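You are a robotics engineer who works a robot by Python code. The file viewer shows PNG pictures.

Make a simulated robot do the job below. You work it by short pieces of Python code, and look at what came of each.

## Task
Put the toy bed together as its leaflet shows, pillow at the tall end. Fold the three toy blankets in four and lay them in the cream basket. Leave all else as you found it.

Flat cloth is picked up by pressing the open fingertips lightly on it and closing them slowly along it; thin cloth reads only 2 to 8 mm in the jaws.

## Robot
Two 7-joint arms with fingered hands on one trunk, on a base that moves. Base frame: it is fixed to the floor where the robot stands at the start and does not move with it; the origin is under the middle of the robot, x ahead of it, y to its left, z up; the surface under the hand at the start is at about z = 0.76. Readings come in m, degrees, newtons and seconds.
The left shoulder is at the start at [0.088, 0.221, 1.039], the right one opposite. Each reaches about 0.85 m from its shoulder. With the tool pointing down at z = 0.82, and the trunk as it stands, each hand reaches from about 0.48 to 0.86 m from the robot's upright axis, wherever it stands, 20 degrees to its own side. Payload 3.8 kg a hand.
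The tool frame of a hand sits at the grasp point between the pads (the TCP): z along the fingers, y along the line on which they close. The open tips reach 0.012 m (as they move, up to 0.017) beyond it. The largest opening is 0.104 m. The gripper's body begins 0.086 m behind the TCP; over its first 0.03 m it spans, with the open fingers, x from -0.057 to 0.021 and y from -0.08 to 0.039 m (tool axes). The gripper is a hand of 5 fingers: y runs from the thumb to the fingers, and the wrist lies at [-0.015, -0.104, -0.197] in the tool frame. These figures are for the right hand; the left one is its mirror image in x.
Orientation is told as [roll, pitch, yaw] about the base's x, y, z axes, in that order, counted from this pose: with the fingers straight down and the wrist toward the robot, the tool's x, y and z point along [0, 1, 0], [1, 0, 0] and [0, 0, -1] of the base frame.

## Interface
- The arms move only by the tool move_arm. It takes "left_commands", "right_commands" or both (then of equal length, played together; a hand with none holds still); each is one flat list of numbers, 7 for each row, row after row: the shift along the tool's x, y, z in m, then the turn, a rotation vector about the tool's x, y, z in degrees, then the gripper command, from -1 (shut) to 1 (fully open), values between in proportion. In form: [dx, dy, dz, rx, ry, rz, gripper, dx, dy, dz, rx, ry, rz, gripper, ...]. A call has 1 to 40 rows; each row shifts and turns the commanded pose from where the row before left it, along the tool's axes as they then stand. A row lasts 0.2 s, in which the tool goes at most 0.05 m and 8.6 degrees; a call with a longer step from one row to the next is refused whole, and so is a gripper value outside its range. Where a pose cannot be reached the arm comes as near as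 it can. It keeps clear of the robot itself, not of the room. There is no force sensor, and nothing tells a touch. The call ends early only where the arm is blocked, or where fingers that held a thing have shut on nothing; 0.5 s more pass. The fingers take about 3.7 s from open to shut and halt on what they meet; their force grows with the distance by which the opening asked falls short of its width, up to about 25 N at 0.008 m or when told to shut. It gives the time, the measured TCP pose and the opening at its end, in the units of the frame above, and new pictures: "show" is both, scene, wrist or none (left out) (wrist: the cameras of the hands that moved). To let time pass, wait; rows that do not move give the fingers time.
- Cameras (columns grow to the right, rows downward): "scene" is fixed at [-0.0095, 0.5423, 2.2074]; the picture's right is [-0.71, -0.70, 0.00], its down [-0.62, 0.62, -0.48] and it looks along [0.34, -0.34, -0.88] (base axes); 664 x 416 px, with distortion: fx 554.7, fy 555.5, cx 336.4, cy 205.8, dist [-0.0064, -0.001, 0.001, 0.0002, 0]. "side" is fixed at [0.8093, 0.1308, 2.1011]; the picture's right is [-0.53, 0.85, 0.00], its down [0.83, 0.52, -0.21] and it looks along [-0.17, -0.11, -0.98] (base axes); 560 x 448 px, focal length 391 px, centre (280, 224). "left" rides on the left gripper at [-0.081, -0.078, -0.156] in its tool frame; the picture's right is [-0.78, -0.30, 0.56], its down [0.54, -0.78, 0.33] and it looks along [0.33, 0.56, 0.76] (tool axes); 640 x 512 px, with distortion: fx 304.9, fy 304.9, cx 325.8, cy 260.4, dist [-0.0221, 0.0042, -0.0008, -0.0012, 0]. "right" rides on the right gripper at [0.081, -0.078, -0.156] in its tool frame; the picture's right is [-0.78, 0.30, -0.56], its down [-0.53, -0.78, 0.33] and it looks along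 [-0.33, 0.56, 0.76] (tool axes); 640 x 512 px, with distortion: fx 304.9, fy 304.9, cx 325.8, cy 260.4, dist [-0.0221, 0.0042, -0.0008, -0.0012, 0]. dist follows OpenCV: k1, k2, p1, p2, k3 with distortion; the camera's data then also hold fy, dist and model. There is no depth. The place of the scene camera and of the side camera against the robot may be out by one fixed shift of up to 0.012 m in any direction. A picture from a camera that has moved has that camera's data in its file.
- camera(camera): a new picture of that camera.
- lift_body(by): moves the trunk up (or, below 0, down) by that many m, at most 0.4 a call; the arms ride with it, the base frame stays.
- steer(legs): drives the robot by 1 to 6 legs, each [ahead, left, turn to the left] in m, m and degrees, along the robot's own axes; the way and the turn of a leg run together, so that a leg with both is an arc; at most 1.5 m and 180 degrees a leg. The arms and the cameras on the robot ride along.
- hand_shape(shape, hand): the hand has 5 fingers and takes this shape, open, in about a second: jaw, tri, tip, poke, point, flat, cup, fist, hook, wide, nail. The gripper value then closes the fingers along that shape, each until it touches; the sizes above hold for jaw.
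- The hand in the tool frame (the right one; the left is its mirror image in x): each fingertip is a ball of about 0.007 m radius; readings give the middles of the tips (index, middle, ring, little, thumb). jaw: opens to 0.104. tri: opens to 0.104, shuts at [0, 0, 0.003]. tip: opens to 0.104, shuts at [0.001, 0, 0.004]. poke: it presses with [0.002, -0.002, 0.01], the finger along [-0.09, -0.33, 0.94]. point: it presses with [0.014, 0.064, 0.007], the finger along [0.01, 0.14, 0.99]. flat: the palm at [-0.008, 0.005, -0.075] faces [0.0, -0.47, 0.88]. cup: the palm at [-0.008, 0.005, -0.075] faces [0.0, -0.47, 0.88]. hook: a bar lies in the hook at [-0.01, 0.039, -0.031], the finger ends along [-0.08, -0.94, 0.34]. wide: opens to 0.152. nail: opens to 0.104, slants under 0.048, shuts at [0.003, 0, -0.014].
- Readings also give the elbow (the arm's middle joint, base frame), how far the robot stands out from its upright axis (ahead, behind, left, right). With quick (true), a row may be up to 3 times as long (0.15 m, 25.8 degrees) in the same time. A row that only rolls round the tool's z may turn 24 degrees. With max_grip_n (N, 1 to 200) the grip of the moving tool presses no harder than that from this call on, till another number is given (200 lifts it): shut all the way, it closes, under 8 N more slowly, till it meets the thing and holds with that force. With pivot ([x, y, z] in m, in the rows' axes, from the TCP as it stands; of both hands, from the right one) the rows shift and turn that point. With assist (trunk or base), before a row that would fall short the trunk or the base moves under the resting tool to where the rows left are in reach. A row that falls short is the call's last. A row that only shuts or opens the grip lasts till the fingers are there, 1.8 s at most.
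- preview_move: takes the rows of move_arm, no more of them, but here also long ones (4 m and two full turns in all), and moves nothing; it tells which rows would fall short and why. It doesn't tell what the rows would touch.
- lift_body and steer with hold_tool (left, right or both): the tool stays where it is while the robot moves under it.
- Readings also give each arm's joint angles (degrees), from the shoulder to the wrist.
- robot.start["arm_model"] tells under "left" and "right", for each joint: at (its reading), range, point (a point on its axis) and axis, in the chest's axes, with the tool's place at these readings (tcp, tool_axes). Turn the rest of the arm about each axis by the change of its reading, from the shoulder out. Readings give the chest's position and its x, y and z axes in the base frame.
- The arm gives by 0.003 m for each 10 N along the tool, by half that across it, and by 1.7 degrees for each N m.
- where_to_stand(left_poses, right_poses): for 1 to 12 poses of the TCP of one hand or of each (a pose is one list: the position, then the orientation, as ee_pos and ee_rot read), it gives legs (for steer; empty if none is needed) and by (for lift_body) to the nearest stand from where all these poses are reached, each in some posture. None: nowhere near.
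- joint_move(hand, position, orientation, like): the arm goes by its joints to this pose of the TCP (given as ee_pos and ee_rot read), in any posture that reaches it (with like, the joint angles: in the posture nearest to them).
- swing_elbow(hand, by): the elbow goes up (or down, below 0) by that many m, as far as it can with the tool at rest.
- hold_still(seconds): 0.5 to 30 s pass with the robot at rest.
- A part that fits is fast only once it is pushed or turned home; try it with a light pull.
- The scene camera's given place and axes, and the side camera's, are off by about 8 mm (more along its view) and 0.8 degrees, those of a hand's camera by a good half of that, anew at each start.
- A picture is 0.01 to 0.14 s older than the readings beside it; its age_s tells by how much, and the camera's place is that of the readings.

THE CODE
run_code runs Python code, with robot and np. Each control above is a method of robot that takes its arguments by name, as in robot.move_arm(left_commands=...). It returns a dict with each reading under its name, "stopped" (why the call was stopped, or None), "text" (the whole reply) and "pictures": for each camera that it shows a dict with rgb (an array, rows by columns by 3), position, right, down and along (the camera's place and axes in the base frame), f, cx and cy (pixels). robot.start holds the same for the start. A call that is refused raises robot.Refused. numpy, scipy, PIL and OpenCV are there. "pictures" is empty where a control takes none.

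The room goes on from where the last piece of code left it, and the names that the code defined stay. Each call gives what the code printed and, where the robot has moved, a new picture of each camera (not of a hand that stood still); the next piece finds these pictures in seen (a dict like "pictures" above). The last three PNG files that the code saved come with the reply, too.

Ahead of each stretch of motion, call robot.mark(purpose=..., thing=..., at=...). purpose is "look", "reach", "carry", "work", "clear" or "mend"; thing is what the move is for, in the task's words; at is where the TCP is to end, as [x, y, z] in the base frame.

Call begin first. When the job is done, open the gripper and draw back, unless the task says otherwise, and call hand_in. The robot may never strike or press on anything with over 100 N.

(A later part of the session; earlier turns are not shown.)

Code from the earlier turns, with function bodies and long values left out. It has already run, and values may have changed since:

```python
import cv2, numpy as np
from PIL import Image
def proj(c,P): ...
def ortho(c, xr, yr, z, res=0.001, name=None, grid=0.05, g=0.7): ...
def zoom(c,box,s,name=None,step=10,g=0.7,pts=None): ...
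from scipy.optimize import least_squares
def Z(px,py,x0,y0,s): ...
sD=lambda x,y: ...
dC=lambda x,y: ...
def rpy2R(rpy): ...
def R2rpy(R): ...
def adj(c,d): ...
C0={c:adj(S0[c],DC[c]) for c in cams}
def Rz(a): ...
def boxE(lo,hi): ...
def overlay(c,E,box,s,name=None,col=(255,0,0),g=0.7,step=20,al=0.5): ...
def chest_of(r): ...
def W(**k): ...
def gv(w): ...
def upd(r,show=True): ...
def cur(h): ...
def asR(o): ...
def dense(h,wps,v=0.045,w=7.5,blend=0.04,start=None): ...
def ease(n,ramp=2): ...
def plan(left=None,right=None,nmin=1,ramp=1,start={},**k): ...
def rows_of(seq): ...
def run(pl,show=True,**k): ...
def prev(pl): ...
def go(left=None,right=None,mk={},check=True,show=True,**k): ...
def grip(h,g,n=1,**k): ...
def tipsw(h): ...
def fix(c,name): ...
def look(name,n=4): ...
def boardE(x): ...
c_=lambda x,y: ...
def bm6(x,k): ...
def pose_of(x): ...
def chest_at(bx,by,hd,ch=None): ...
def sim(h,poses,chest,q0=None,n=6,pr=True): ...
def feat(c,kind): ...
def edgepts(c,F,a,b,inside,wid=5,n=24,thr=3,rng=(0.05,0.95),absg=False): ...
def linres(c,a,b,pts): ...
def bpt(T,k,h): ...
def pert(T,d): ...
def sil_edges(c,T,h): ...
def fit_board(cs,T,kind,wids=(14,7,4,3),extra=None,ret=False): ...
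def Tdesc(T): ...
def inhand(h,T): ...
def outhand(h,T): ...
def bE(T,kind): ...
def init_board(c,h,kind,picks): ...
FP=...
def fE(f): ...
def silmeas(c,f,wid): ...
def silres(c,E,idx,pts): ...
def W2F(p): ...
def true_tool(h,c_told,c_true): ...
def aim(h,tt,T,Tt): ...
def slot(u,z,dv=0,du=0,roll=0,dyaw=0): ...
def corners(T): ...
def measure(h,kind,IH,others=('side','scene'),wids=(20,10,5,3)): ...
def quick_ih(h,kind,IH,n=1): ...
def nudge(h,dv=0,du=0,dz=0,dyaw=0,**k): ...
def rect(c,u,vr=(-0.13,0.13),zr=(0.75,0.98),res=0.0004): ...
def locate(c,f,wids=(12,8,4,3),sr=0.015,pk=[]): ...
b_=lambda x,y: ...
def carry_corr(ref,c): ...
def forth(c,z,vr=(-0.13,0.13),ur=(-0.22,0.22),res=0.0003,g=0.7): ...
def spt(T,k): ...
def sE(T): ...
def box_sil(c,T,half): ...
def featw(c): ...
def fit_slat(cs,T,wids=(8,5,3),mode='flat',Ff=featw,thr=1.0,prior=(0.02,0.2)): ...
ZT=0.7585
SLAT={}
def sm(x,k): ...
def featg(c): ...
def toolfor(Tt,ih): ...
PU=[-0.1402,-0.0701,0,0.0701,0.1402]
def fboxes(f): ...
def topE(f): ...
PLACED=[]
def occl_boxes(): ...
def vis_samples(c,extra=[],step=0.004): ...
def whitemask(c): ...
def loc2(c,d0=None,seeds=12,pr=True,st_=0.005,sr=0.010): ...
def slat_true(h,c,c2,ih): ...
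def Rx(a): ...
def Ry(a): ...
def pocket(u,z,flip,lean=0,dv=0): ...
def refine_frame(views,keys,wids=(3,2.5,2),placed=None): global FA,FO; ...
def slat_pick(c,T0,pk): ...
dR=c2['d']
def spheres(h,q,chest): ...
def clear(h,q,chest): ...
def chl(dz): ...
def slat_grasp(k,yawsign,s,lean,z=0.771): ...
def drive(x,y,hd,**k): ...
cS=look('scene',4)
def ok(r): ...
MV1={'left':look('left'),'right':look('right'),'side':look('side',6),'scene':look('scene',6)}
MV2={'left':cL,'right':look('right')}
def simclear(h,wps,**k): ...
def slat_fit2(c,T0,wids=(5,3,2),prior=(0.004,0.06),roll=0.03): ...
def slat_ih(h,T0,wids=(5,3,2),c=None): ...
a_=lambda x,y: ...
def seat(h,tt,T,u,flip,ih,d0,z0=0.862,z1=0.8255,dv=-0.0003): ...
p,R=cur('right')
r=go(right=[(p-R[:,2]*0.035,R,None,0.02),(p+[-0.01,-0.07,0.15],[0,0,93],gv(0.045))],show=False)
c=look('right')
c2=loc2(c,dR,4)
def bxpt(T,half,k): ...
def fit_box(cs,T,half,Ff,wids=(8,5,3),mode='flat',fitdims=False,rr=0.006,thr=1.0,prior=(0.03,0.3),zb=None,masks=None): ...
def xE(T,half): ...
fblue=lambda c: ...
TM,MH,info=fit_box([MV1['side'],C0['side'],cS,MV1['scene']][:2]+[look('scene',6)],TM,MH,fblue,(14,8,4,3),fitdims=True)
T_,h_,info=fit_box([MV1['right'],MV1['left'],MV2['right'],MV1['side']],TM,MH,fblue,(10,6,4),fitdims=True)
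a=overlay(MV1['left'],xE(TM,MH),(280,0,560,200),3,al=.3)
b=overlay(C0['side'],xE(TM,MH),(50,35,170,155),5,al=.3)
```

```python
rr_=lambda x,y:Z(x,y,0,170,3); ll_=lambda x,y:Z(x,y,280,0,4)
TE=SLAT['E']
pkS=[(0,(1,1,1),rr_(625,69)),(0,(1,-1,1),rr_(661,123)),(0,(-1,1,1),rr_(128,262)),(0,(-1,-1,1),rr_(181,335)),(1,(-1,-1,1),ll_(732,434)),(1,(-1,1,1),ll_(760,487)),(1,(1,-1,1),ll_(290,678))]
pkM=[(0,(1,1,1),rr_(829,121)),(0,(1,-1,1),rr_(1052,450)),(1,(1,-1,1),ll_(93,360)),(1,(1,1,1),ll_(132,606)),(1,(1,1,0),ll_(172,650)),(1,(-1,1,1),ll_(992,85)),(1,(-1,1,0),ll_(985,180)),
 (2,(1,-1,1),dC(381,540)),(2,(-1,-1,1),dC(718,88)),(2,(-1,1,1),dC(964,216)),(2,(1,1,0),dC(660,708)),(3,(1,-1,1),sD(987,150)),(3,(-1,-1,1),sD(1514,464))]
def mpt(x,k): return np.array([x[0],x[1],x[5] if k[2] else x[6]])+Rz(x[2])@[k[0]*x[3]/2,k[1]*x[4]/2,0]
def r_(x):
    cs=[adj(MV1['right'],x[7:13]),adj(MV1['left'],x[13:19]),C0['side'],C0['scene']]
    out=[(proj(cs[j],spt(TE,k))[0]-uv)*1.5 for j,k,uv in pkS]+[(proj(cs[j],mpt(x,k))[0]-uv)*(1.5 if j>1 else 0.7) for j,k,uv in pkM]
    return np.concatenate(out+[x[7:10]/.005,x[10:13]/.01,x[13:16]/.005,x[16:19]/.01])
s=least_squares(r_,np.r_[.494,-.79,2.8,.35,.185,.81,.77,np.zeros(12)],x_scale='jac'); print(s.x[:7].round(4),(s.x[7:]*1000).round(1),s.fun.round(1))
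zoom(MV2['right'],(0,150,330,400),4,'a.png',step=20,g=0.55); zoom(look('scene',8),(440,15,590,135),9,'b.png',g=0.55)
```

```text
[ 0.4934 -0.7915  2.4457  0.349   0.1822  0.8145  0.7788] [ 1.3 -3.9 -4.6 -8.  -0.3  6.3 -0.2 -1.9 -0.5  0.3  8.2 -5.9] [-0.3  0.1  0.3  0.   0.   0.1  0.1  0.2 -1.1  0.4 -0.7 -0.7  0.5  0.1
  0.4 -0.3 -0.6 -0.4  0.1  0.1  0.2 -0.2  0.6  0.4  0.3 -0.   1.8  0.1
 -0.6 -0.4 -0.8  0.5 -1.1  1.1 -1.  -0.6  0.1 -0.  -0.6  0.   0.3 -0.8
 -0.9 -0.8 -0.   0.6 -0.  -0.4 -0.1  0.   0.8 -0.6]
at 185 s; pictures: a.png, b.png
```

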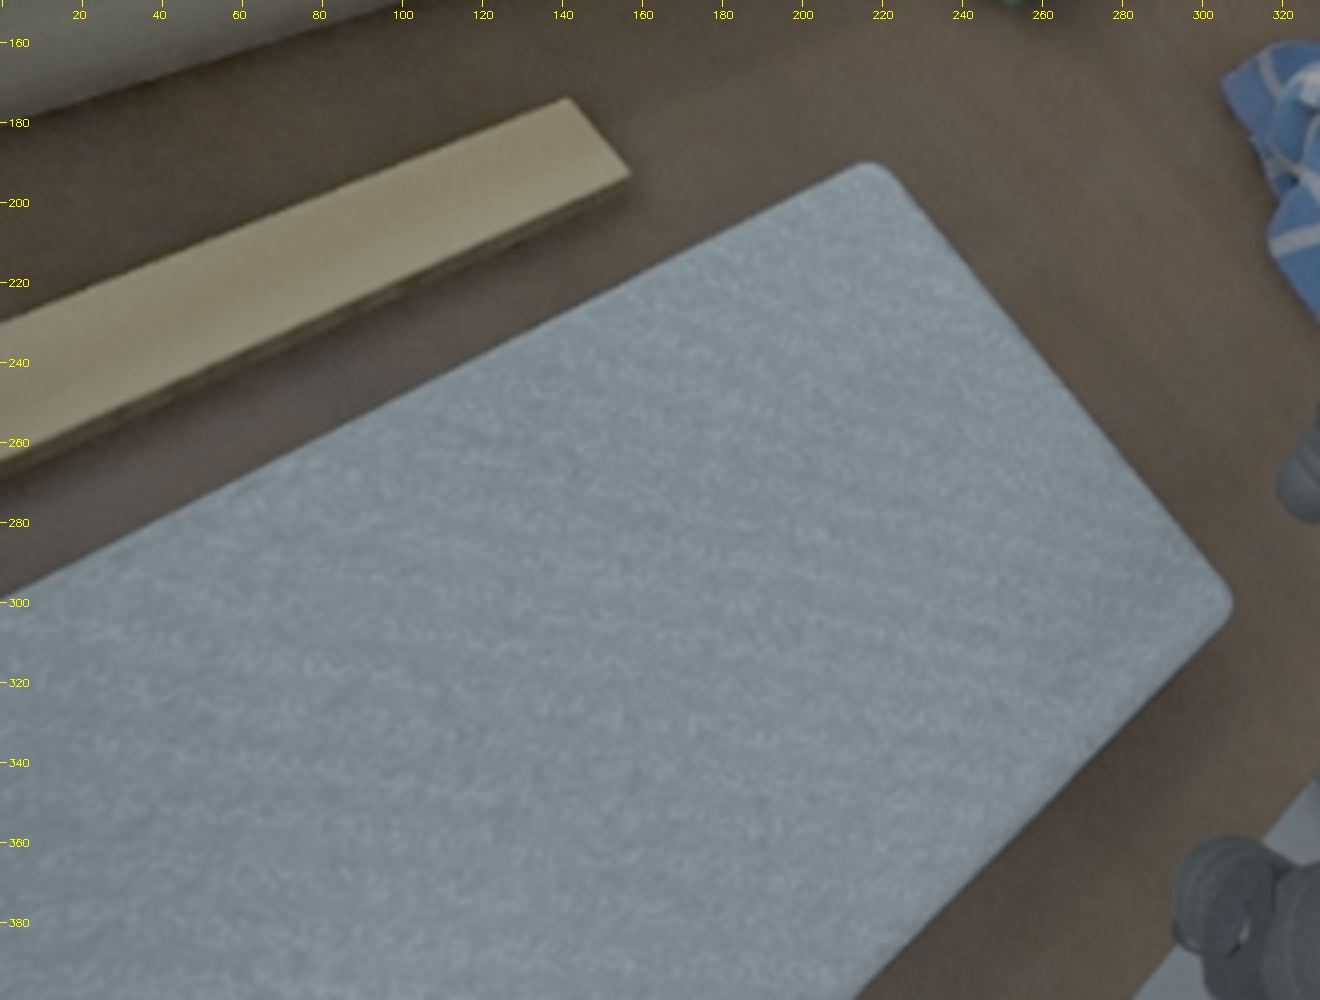

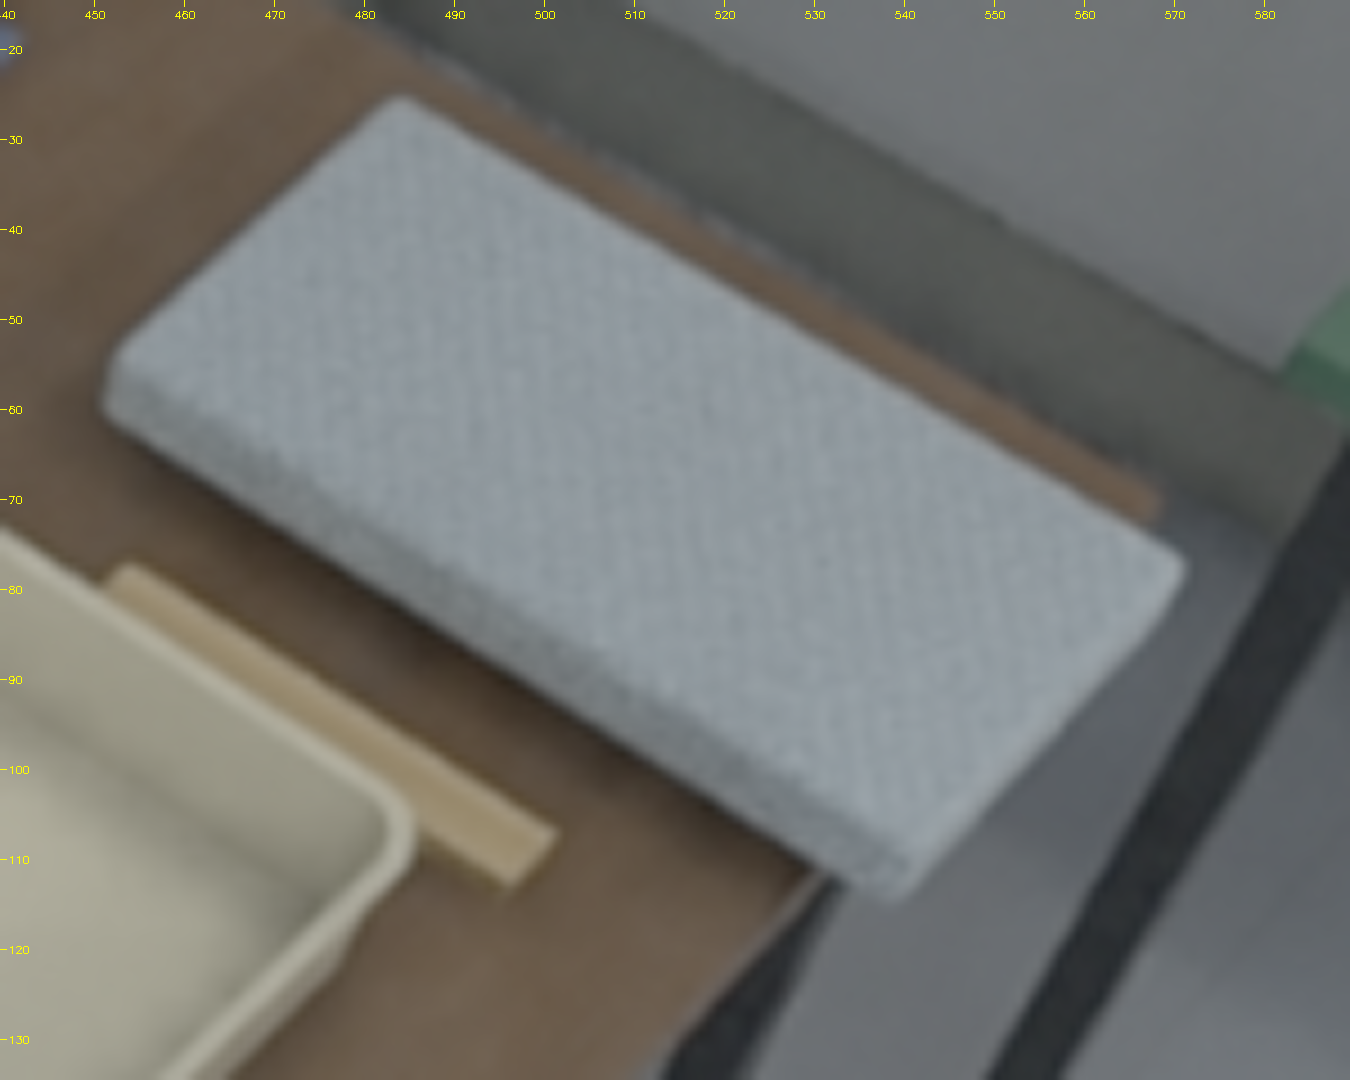

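```python
MAT=s.x[:7].copy()
robot.mark(purpose='reach',thing='slat beside the basket',at=[0.517,-0.643,0.771])
r=ok(go(right=[([0.50,0.0,1.0],[0,0,93],gv(0.042))],left=[([0.52,0.56,1.06],[0,0,-70],None)],show=False))
r=ok(drive(0.085,-0.29,0))
cD=look('side',4); T,info=fit_slat([cD],SLAT['E']); print(Tdesc(T),info)
pE,RE=slat_grasp('E',1,0.0,0,0.77)
r=ok(go(right=[(pE+[0,0.002,0.13],RE,None),(pE+[0,0.002,0.05],RE,None,0.025)]))
cR=look('right'); T,info=fit_slat([cR],(SLAT['E'][0]+[0,0,.003],SLAT['E'][1]),(14,8,5,3),Ff=featg,thr=0.5); print(Tdesc(T),info)
overlay(cR,sE(T),(80,180,480,512),3,'a.png',al=.3)
```

```text
10 rows: ['every row is in reach']
t 191.2 stopped: None base [0.0809, -0.2877, 0.1] chest [0.0741, -0.2922, 1.2206]
  left [0.5266, -0.0094, 1.0612] [0.1, 0.3, -69.7] w 0.0472 q [61.2, 75.0, -45.7, 104.9, 110.3, -76.7, -43.6] elb [0.2051, 0.208, 1.183]
  right [0.5069, -0.5698, 1.0007] [-0.3, 0.1, 93.0] w 0.041 q [54.1, 70.6, -45.5, 100.7, 113.0, -83.8, -68.2] elb [0.2179, -0.7799, 1.1592]
(array([ 0.5154, -0.6437,  0.7645]), array([0. , 0. , 3.1])) [(30, 30), (30, 30), (10, 10), (10, 10), (3, 3), (3, 3)]
7 rows: ['every row is in reach']
t 193.1 stopped: None base [0.081, -0.2873, 0.1] chest [0.0741, -0.2898, 1.2207]
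  left [0.5269, -0.0075, 1.0608] [0.0, 0.2, -69.7] w 0.0472 q [61.2, 75.1, -45.7, 104.9, 110.3, -76.7, -43.6] elb [0.2051, 0.208, 1.183]
  right [0.5162, -0.6403, 0.8204] [-0.1, -0.1, 93.5] w 0.041 q [40.2, 63.1, -49.3, 77.1, 109.0, -76.0, -94.9] elb [0.2201, -0.7611, 1.1061]
   ["right joints allow a turn about the tool's z of: [60.0, -100.0]"]
(array([ 0.5152, -0.6362,  0.7675]), array([0. , 0. , 2.6])) [(13, 8), (25, 25), (10, 10), (0, 0), (3, 1), (0, 0)]
at 193 s; pictures: scene, right, left, side, a.png
```

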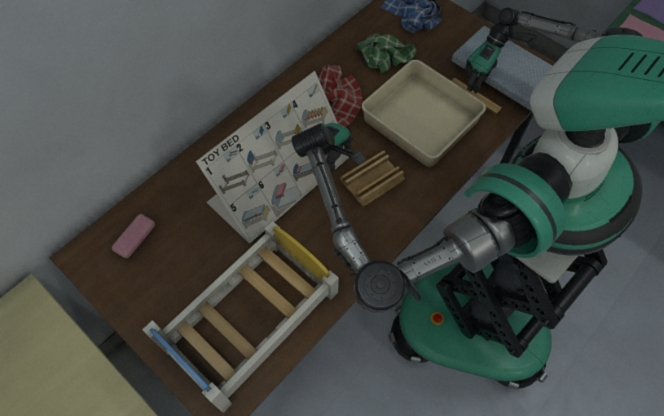

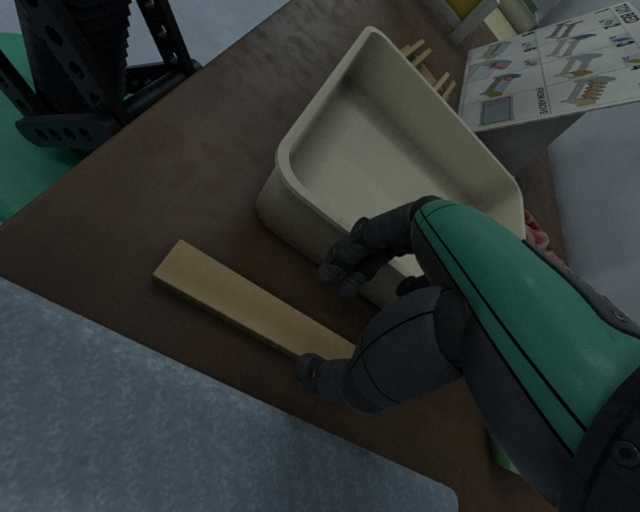

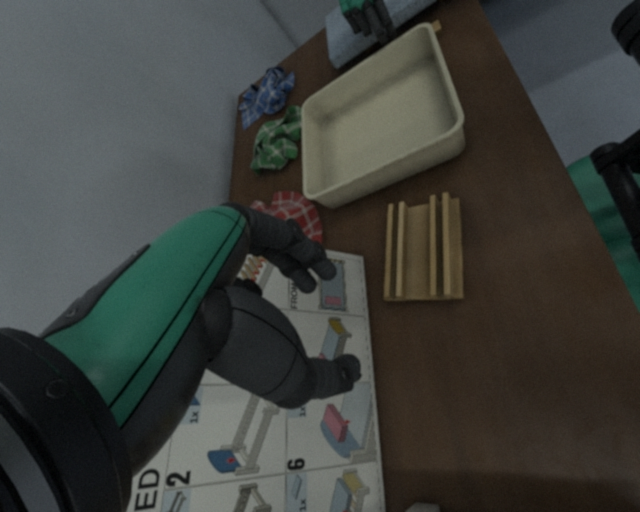

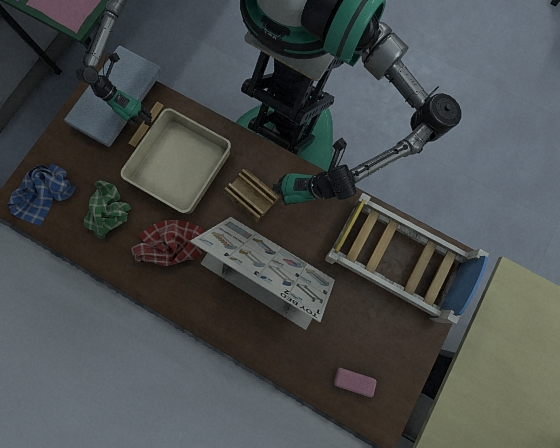

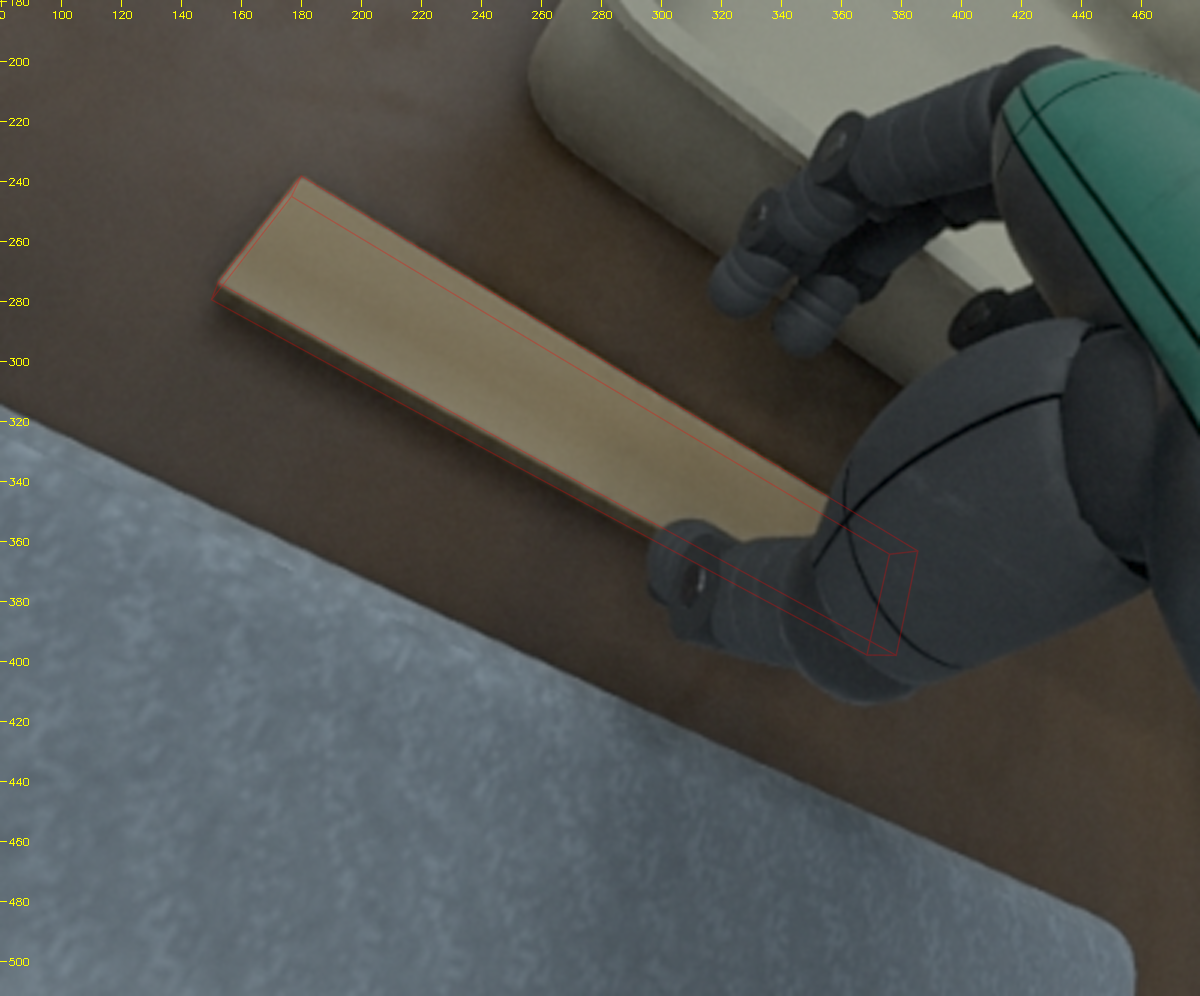

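```python
pg=np.array([0.5152,-0.6358,0.769]); RE=rpy2R([0,0,92.8])
r=ok(go(right=[(pg+[0,0,0.03],RE,None,0.012),(pg,RE,None,0.01)],show=False)); print(r['right_ee_pos'],r['right_ee_rot'])
r=ok(grip('right',-1,1,max_grip_n=9)); print(r['right_fingertips'])
robot.mark(purpose='carry',thing='slat',at=[0.463,0.378,0.835])
r=ok(go(right=[(pg+[0,0,0.025],RE,None,0.008),(pg+[0,0.002,0.13],RE,None,0.03),([0.49,-0.45,1.0],RE,None)],start={'right':(pg,RE)}))
IR=(np.array([0,-0.002,0.003]),np.diag([1.,-1,-1])); IR,cR=slat_ih('right',IR,(8,5,3,2))
overlay(cR,sE(outhand('right',IR)),(130,190,460,420),3,'a.png',al=.3)
```

```text
6 rows: ['every row is in reach']
[0.5156, -0.6354, 0.7701] [0.3, 0.2, 92.4]
t 196.3 stopped: None base [0.081, -0.2873, 0.1] chest [0.0741, -0.2896, 1.2206]
  left [0.5269, -0.0074, 1.0607] [0.0, 0.2, -69.7] w 0.0472 q [61.1, 75.0, -45.7, 104.9, 110.3, -76.7, -43.6] elb [0.2051, 0.208, 1.183]
  right [0.5159, -0.6354, 0.7703] [0.3, 0.2, 92.4] w 0.0248 q [39.3, 58.5, -52.5, 70.6, 108.0, -72.2, -98.4] elb [0.229, -0.7471, 1.0871]
   ["right joints allow a turn about the tool's z of: [50.0, -100.0]"]
[[0.0091, 0.0189, 0.005], [-0.0089, 0.0203, 0.0032], [-0.0254, -0.0062, -0.0604], [-0.0364, -0.0079, -0.0674], [-0.0002, -0.0215, 0.0029]]
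13 rows: ['every row is in reach']
t 199.6 stopped: None base [0.0809, -0.2873, 0.1] chest [0.0742, -0.29, 1.2203]
  left [0.5269, -0.0078, 1.0609] [0.1, 0.2, -69.7] w 0.0472 q [61.2, 75.1, -45.7, 104.9, 110.3, -76.7, -43.6] elb [0.2051, 0.208, 1.183]
  right [0.4914, -0.4492, 0.9998] [0.0, 0.2, 92.6] w 0.0241 q [56.9, 60.2, -49.6, 111.5, 103.5, -78.0, -48.9] elb [0.2581, -0.753, 1.1331]
   ["right joints allow a turn about the tool's z of: [190.0, -140.0]"]
right [ 0.1 -1.   1.5] [ 0.4 -0.8 -1. ] [(12, 11), (1, 1), (2, 2), (3, 3), (7, 5), (3, 2), (22, 22)]
at 200 s; pictures: scene, right, side, a.png
```

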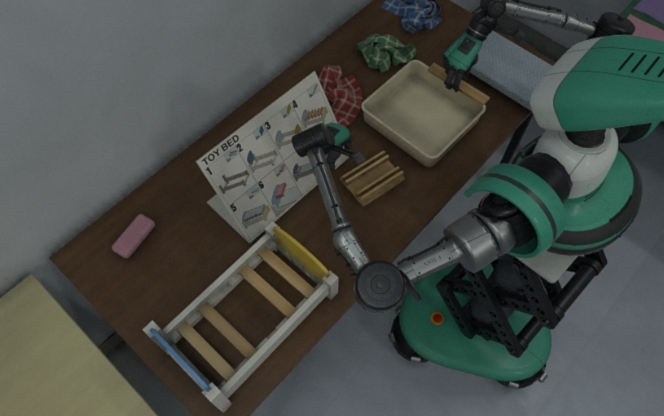

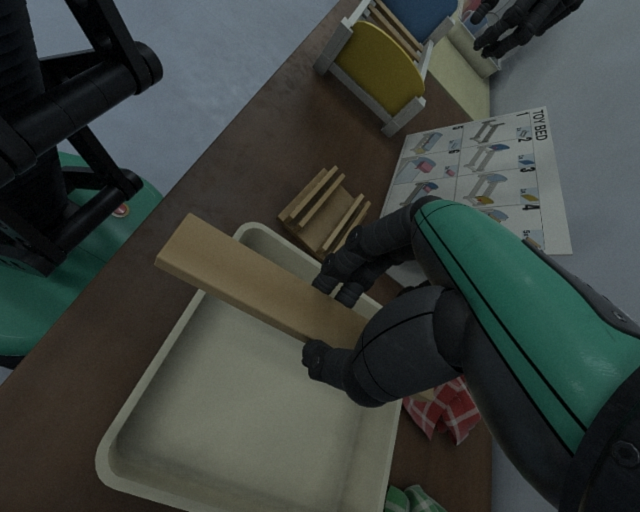

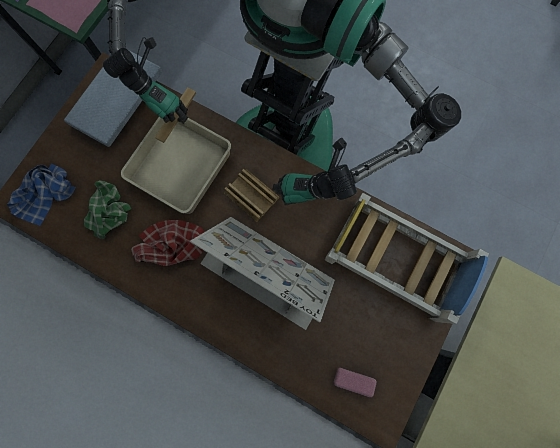

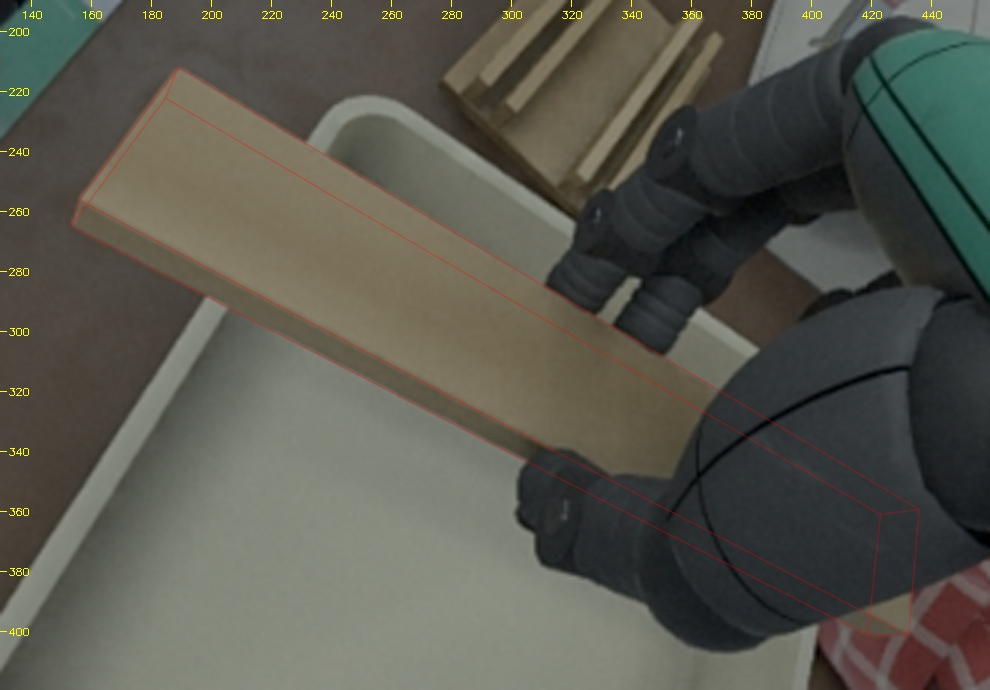

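```python
import inspect
print(cur('right'),cur('left'))
print(IR)
```

```text
(array([ 0.4914, -0.4492,  0.9998]), array([[-9.98970570e-01, -4.53627118e-02,  1.58346379e-04],
       [-4.53629881e-02,  9.98964484e-01, -3.48705803e-03],
       [ 0.00000000e+00, -3.49065142e-03, -9.99993908e-01]])) (array([ 0.5269, -0.0078,  1.0609]), array([[ 9.37889620e-01,  3.46933538e-01,  4.25894583e-04],
       [ 3.46929409e-01, -9.37883221e-01,  3.87935498e-03],
       [ 1.74531773e-03, -3.49065142e-03, -9.99992385e-01]]))
(array([ 0.00011044, -0.001002  ,  0.00152491]), array([[ 0.9997477 , -0.01772946,  0.01379135],
       [-0.01782847, -0.99981592,  0.00708994],
       [ 0.01366311, -0.00733403, -0.99987976]]))
at 200 s; pictures: none, as the robot has not moved
```

```python
p,R=toolfor(pocket(PU[2],0.868,True),IR); p=p+[0,-0.001,0.008]
print(p,R2rpy(R))
robot.mark(purpose='carry',thing='slat',at=[float(x) for x in p])
r=ok(drive(0.08,0.27,0))
```

```text
[0.46352318 0.37827107 0.87753031] [ 0.7902313  -0.40622684 91.72081492]
t 203.4 stopped: None base [0.0854, 0.2711, -0.4] chest [0.0742, 0.2688, 1.2204]
  left [0.5279, 0.5493, 1.0613] [0.1, 0.3, -69.9] w 0.0472 q [61.2, 75.1, -45.7, 104.9, 110.3, -76.7, -43.6] elb [0.207, 0.7682, 1.1829]
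  right [0.4904, 0.1074, 0.9997] [0.0, 0.1, 92.3] w 0.0248 q [56.9, 60.3, -49.5, 111.5, 103.6, -77.9, -48.9] elb [0.2548, -0.194, 1.133]
at 203 s; pictures: scene, right, left, side
```

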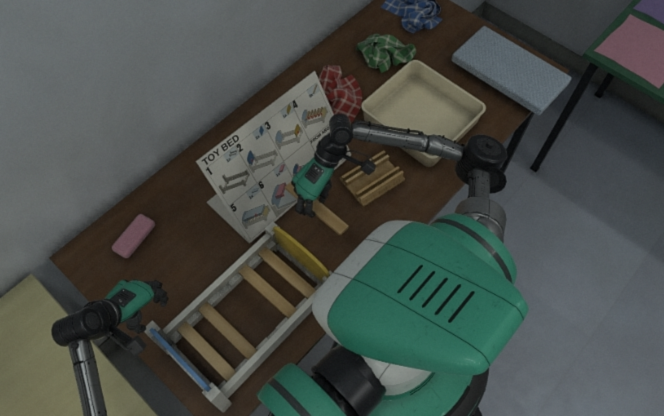

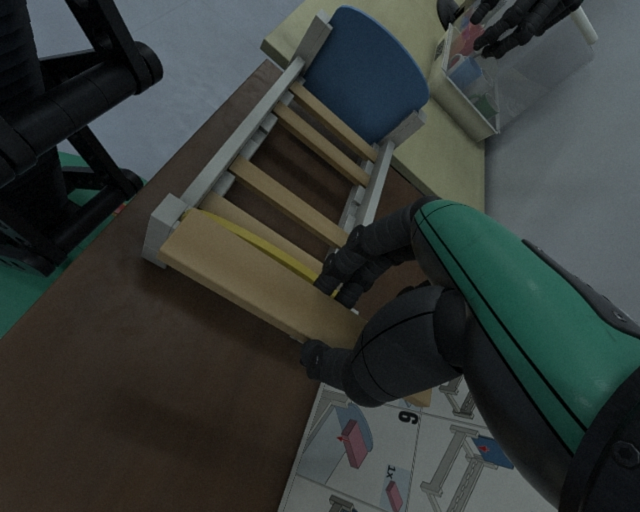

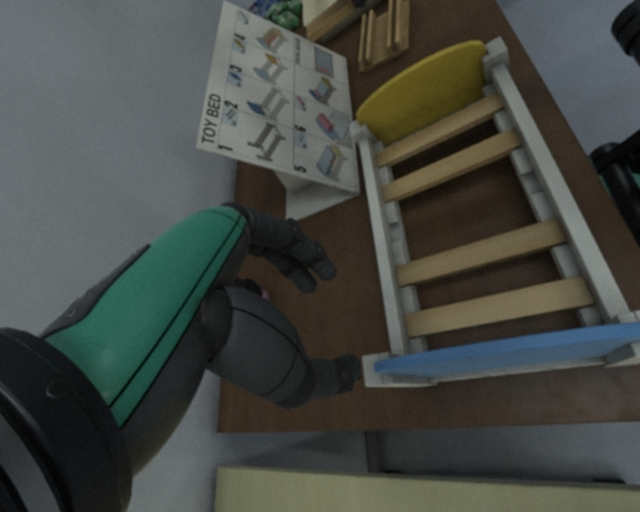

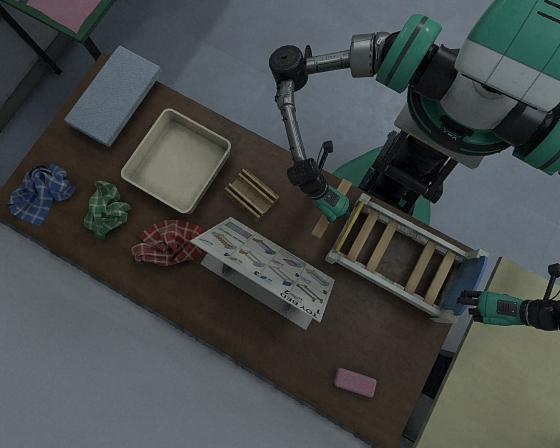

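```python
r=ok(go(right=[([0.468,0.33,0.965],R,None),(p,R,None,0.03)],blend=0.04))
c=look('right'); c2=loc2(c,dR,8); IR,_=slat_ih('right',IR,c=c); tt,T=slat_true('right',c,c2,IR)
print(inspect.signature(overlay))
overlay(c2,topE(FP)+sE(T),(100,100,540,480),2,'a.png')
```

```text
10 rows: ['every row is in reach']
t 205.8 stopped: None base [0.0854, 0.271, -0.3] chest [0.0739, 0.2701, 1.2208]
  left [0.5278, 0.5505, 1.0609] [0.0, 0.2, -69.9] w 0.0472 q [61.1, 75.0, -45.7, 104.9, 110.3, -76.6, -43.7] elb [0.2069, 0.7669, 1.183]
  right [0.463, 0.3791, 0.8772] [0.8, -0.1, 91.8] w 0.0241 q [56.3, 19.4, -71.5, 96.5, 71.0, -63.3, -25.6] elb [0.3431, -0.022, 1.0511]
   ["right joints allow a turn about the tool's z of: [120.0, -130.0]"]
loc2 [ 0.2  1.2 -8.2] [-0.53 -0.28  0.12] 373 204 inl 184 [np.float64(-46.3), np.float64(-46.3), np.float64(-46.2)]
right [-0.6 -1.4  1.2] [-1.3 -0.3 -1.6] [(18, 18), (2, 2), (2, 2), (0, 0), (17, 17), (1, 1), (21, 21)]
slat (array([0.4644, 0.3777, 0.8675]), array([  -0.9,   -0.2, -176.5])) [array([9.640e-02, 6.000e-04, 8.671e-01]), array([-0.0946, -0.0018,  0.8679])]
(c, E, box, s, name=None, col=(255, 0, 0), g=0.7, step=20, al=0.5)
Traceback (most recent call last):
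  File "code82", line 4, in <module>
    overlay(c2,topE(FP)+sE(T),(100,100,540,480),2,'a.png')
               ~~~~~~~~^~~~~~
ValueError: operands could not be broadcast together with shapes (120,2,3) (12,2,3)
at 206 s; pictures: scene, right, side
```

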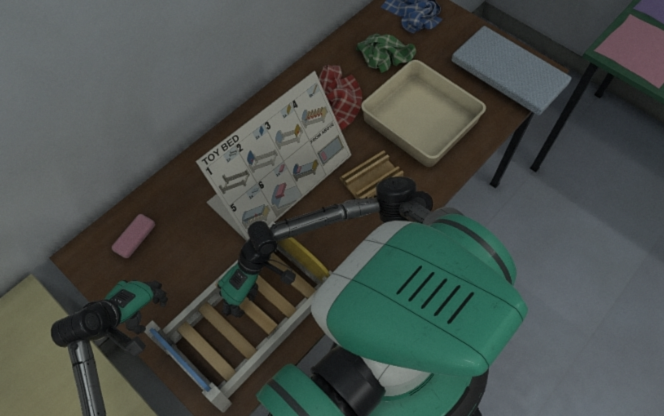

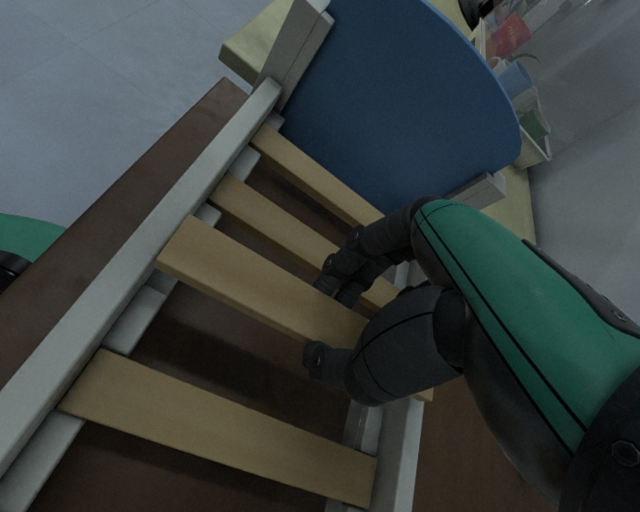

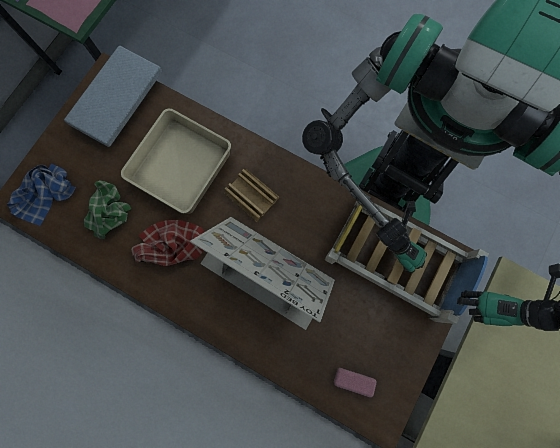

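```python
overlay(c2,np.r_[topE(FP),sE(T)],(100,100,540,500),2,'a.png')
```

```text
at 206 s; pictures: a.png
```

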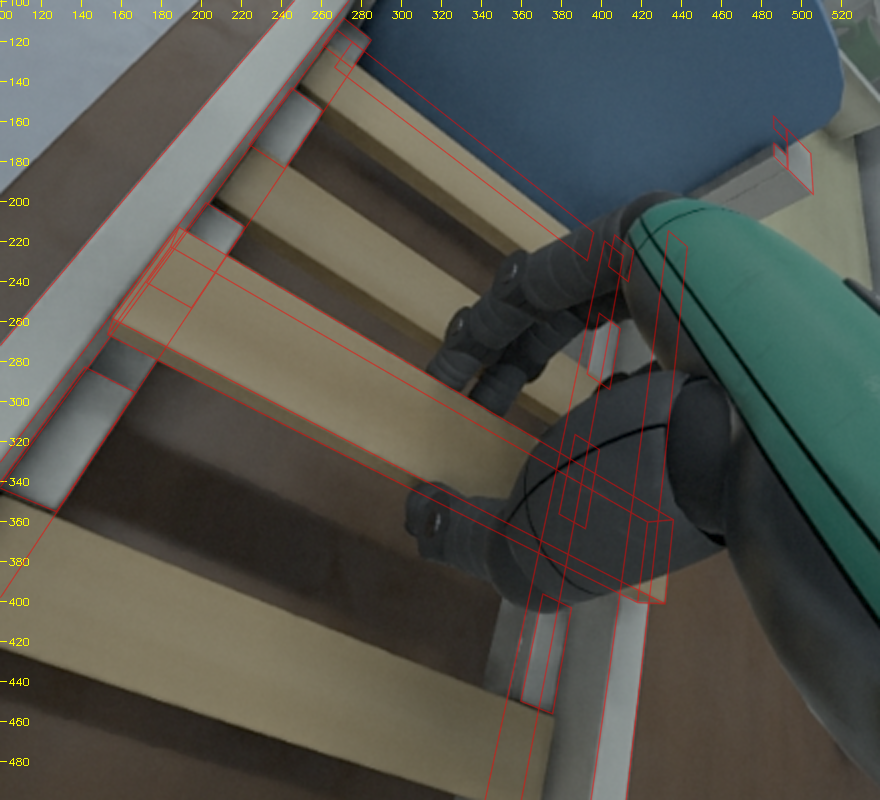

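```python
robot.mark(purpose='carry',thing='slat',at=[0.463,0.379,0.835])
c2,tt,T,IR2=seat('right',tt,T,PU[2],True,IR,c2['d'],dv=0)
overlay(c2,np.r_[topE(FP),sE(pocket(PU[2],FP['lt']+.006,False))],(100,100,540,500),2,'a.png')
print(FP['lt']+.006)
```

```text
[0.4629, 0.3801, 0.8355] [0.462  0.3798 0.8352] 0.0238
loc2 [ 0.5  0.9 -8.5] [-0.55 -0.22  0.17] 340 186 inl 163 [np.float64(-42.9), np.float64(-42.8), np.float64(-42.6)]
right [-0.1 -1.3  1.5] [-2.  -0.3 -0.9] [(19, 19), (3, 3), (0, 0), (0, 0), (15, 15), (0, 0), (19, 19)]
slat (array([0.4639, 0.3784, 0.8252]), array([  -0.8,   -0.3, -177.9])) [array([ 0.096 , -0.001 ,  0.8246]), array([-0.095 ,  0.0013,  0.8257])]
0.8243141192106371
at 208 s; pictures: scene, right, side, a.png
```

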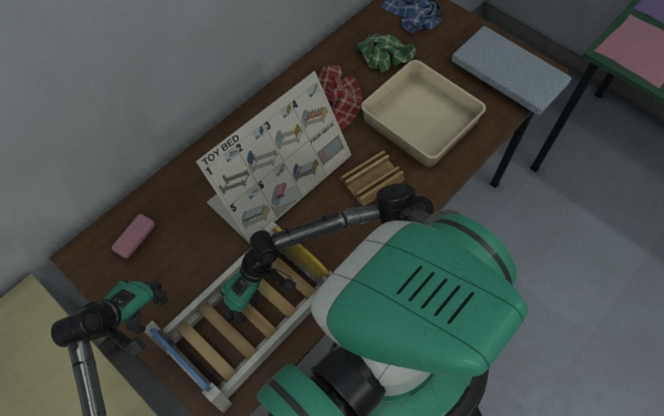

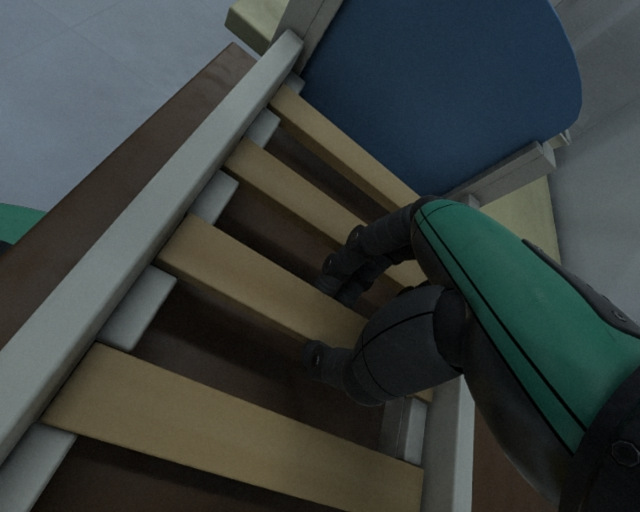

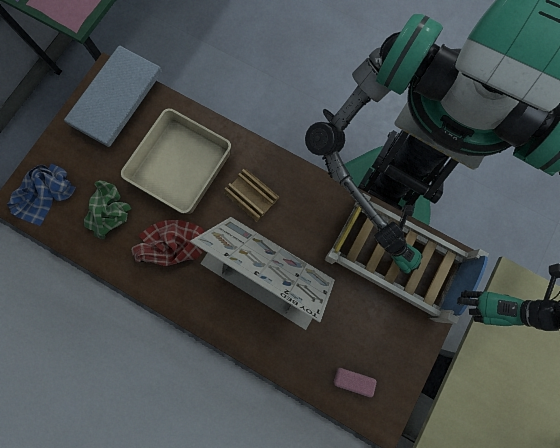

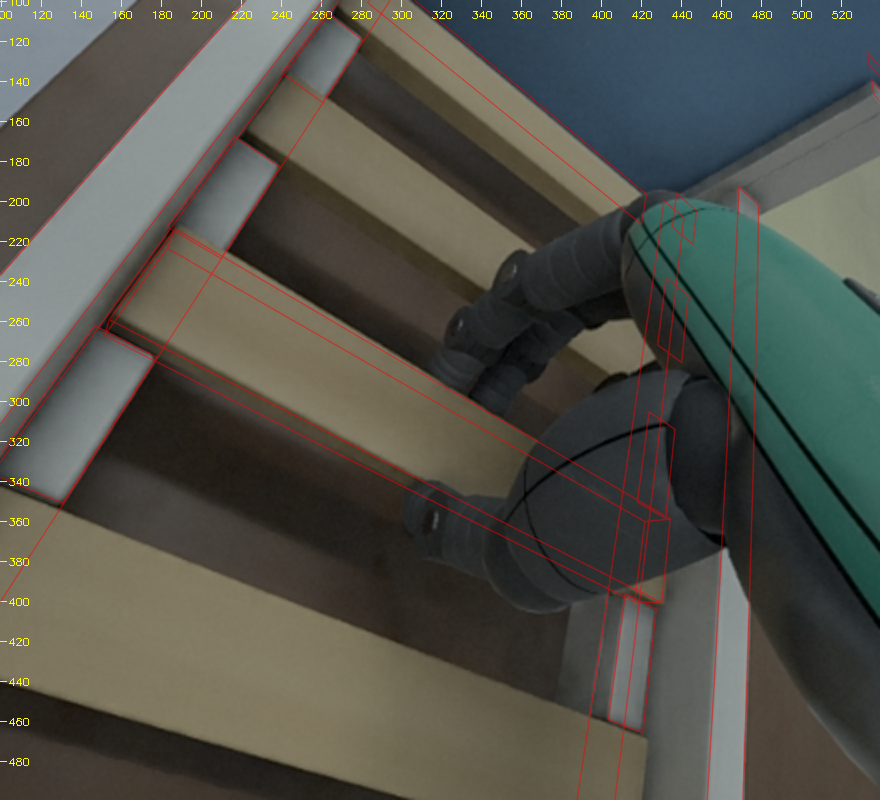

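```python
p,R=cur('right')
robot.mark(purpose='clear',thing='slat',at=[0.47,0.33,1.0])
r=ok(go(right=[(p,R,gv(0.039))],nmin=5,check=False,show=False)); print(r['right_gripper_width'])
r=ok(go(right=[(p+[0,0,0.04],R,None,0.02),([0.47,0.33,1.0],R,None)],blend=0.02))
PLACED.append(PU[2]) if isinstance(PLACED,list) else None
c=look('right'); c2=loc2(c,dR,8)
overlay(c2,np.concatenate([sE(pocket(u,FP['lt']+.006,False)) for u in PU]),(140,120,500,460),2.5,'a.png')
```

```text
0.0374
6 rows: ['every row is in reach']
t 211.8 stopped: None base [0.0854, 0.271, -0.3] chest [0.0743, 0.2703, 1.2199]
  left [0.5279, 0.5506, 1.0607] [0.0, 0.2, -69.9] w 0.0472 q [61.2, 75.1, -45.6, 104.9, 110.3, -76.8, -43.6] elb [0.207, 0.7679, 1.183]
  right [0.4685, 0.3305, 0.9999] [0.7, 0.6, 91.1] w 0.0374 q [65.3, 26.3, -62.2, 107.5, 81.2, -75.7, -19.4] elb [0.3589, -0.0579, 1.0972]
   ["right joints allow a turn about the tool's z of: [180.0, -160.0]"]
loc2 [-0.2  1.4 -7.1] [-0.43 -0.25  0.09] 512 307 inl 284 [np.float64(-68.2), np.float64(-68.2), np.float64(-68.2)]
at 212 s; pictures: scene, right, side, a.png
```

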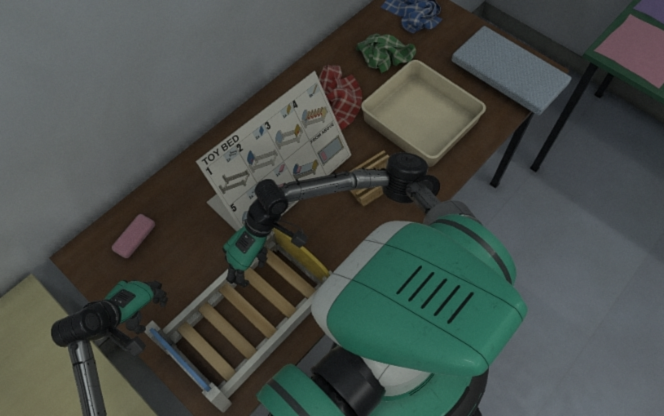

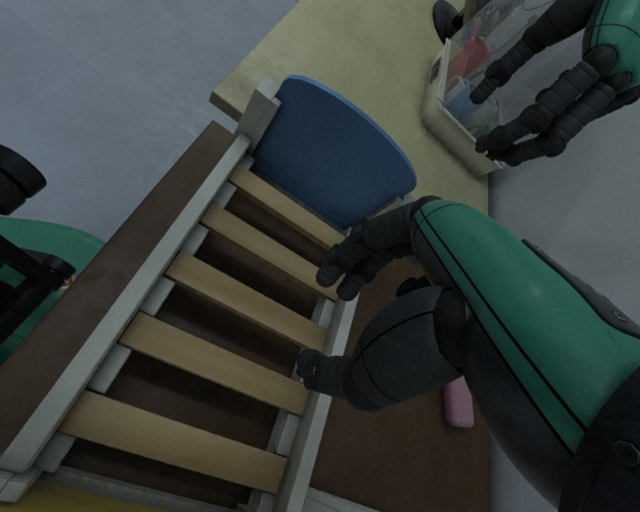

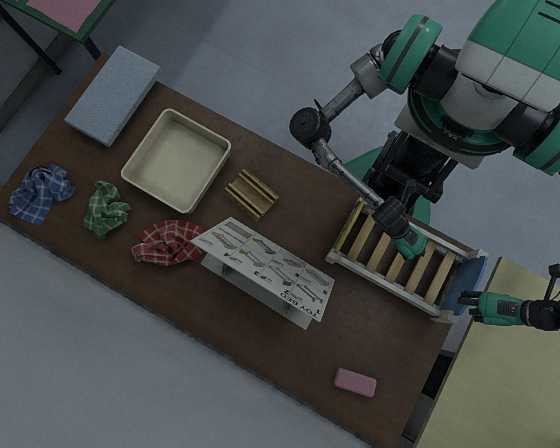

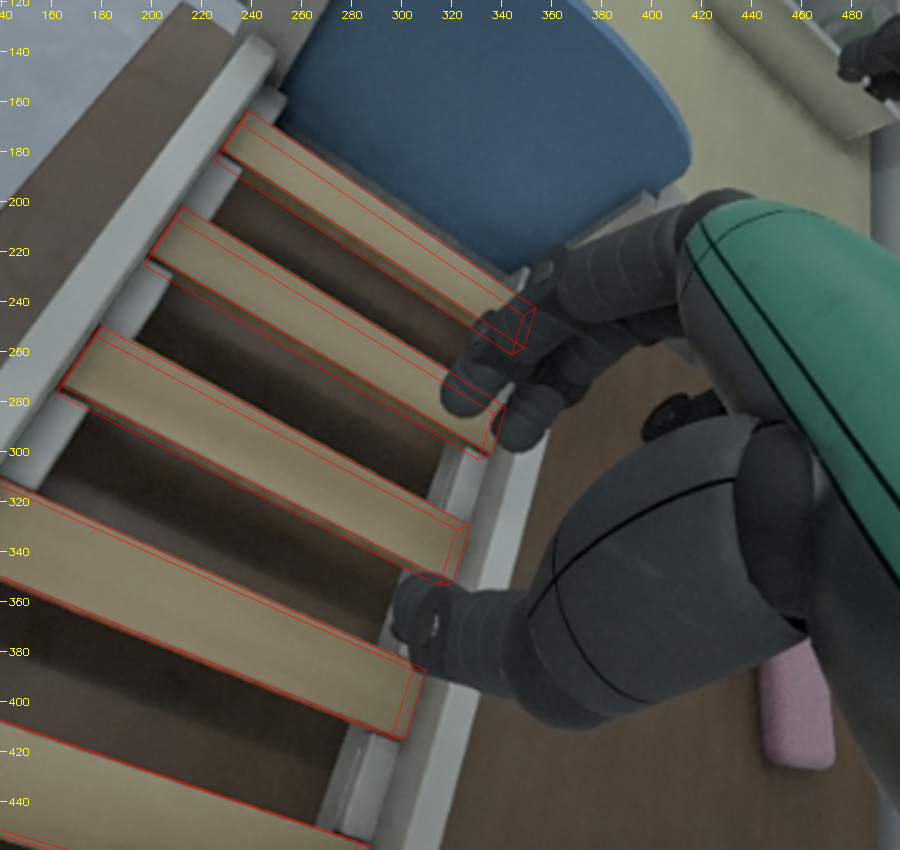

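```python
print(type(MV1), MV1.keys() if isinstance(MV1,dict) else len(MV1))
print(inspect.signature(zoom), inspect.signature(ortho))
print(MAT)
def first(x): return x if 'rgb' in x else x[list(x.keys())[0]]
from PIL import Image
m1=first(MV1); m2=first(MV2)
print(m1['position'],m2['position'])
Image.fromarray(np.clip(np.concatenate([m1['rgb'],m2['rgb']],1)*1.3,0,255).astype(np.uint8)).save('a.png')
S=look('scene',6); D=look('side',6)
zoom(S,(440,10,590,130),6,'b.png')
zoom(D,(50,30,180,160),6,'c.png')
```

```text
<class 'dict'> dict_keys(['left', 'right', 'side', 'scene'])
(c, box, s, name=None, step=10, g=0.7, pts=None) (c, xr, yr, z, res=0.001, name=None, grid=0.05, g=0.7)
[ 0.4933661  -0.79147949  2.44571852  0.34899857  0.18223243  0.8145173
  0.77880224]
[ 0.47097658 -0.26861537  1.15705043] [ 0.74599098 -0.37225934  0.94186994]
at 212 s; pictures: a.png, b.png, c.png
```

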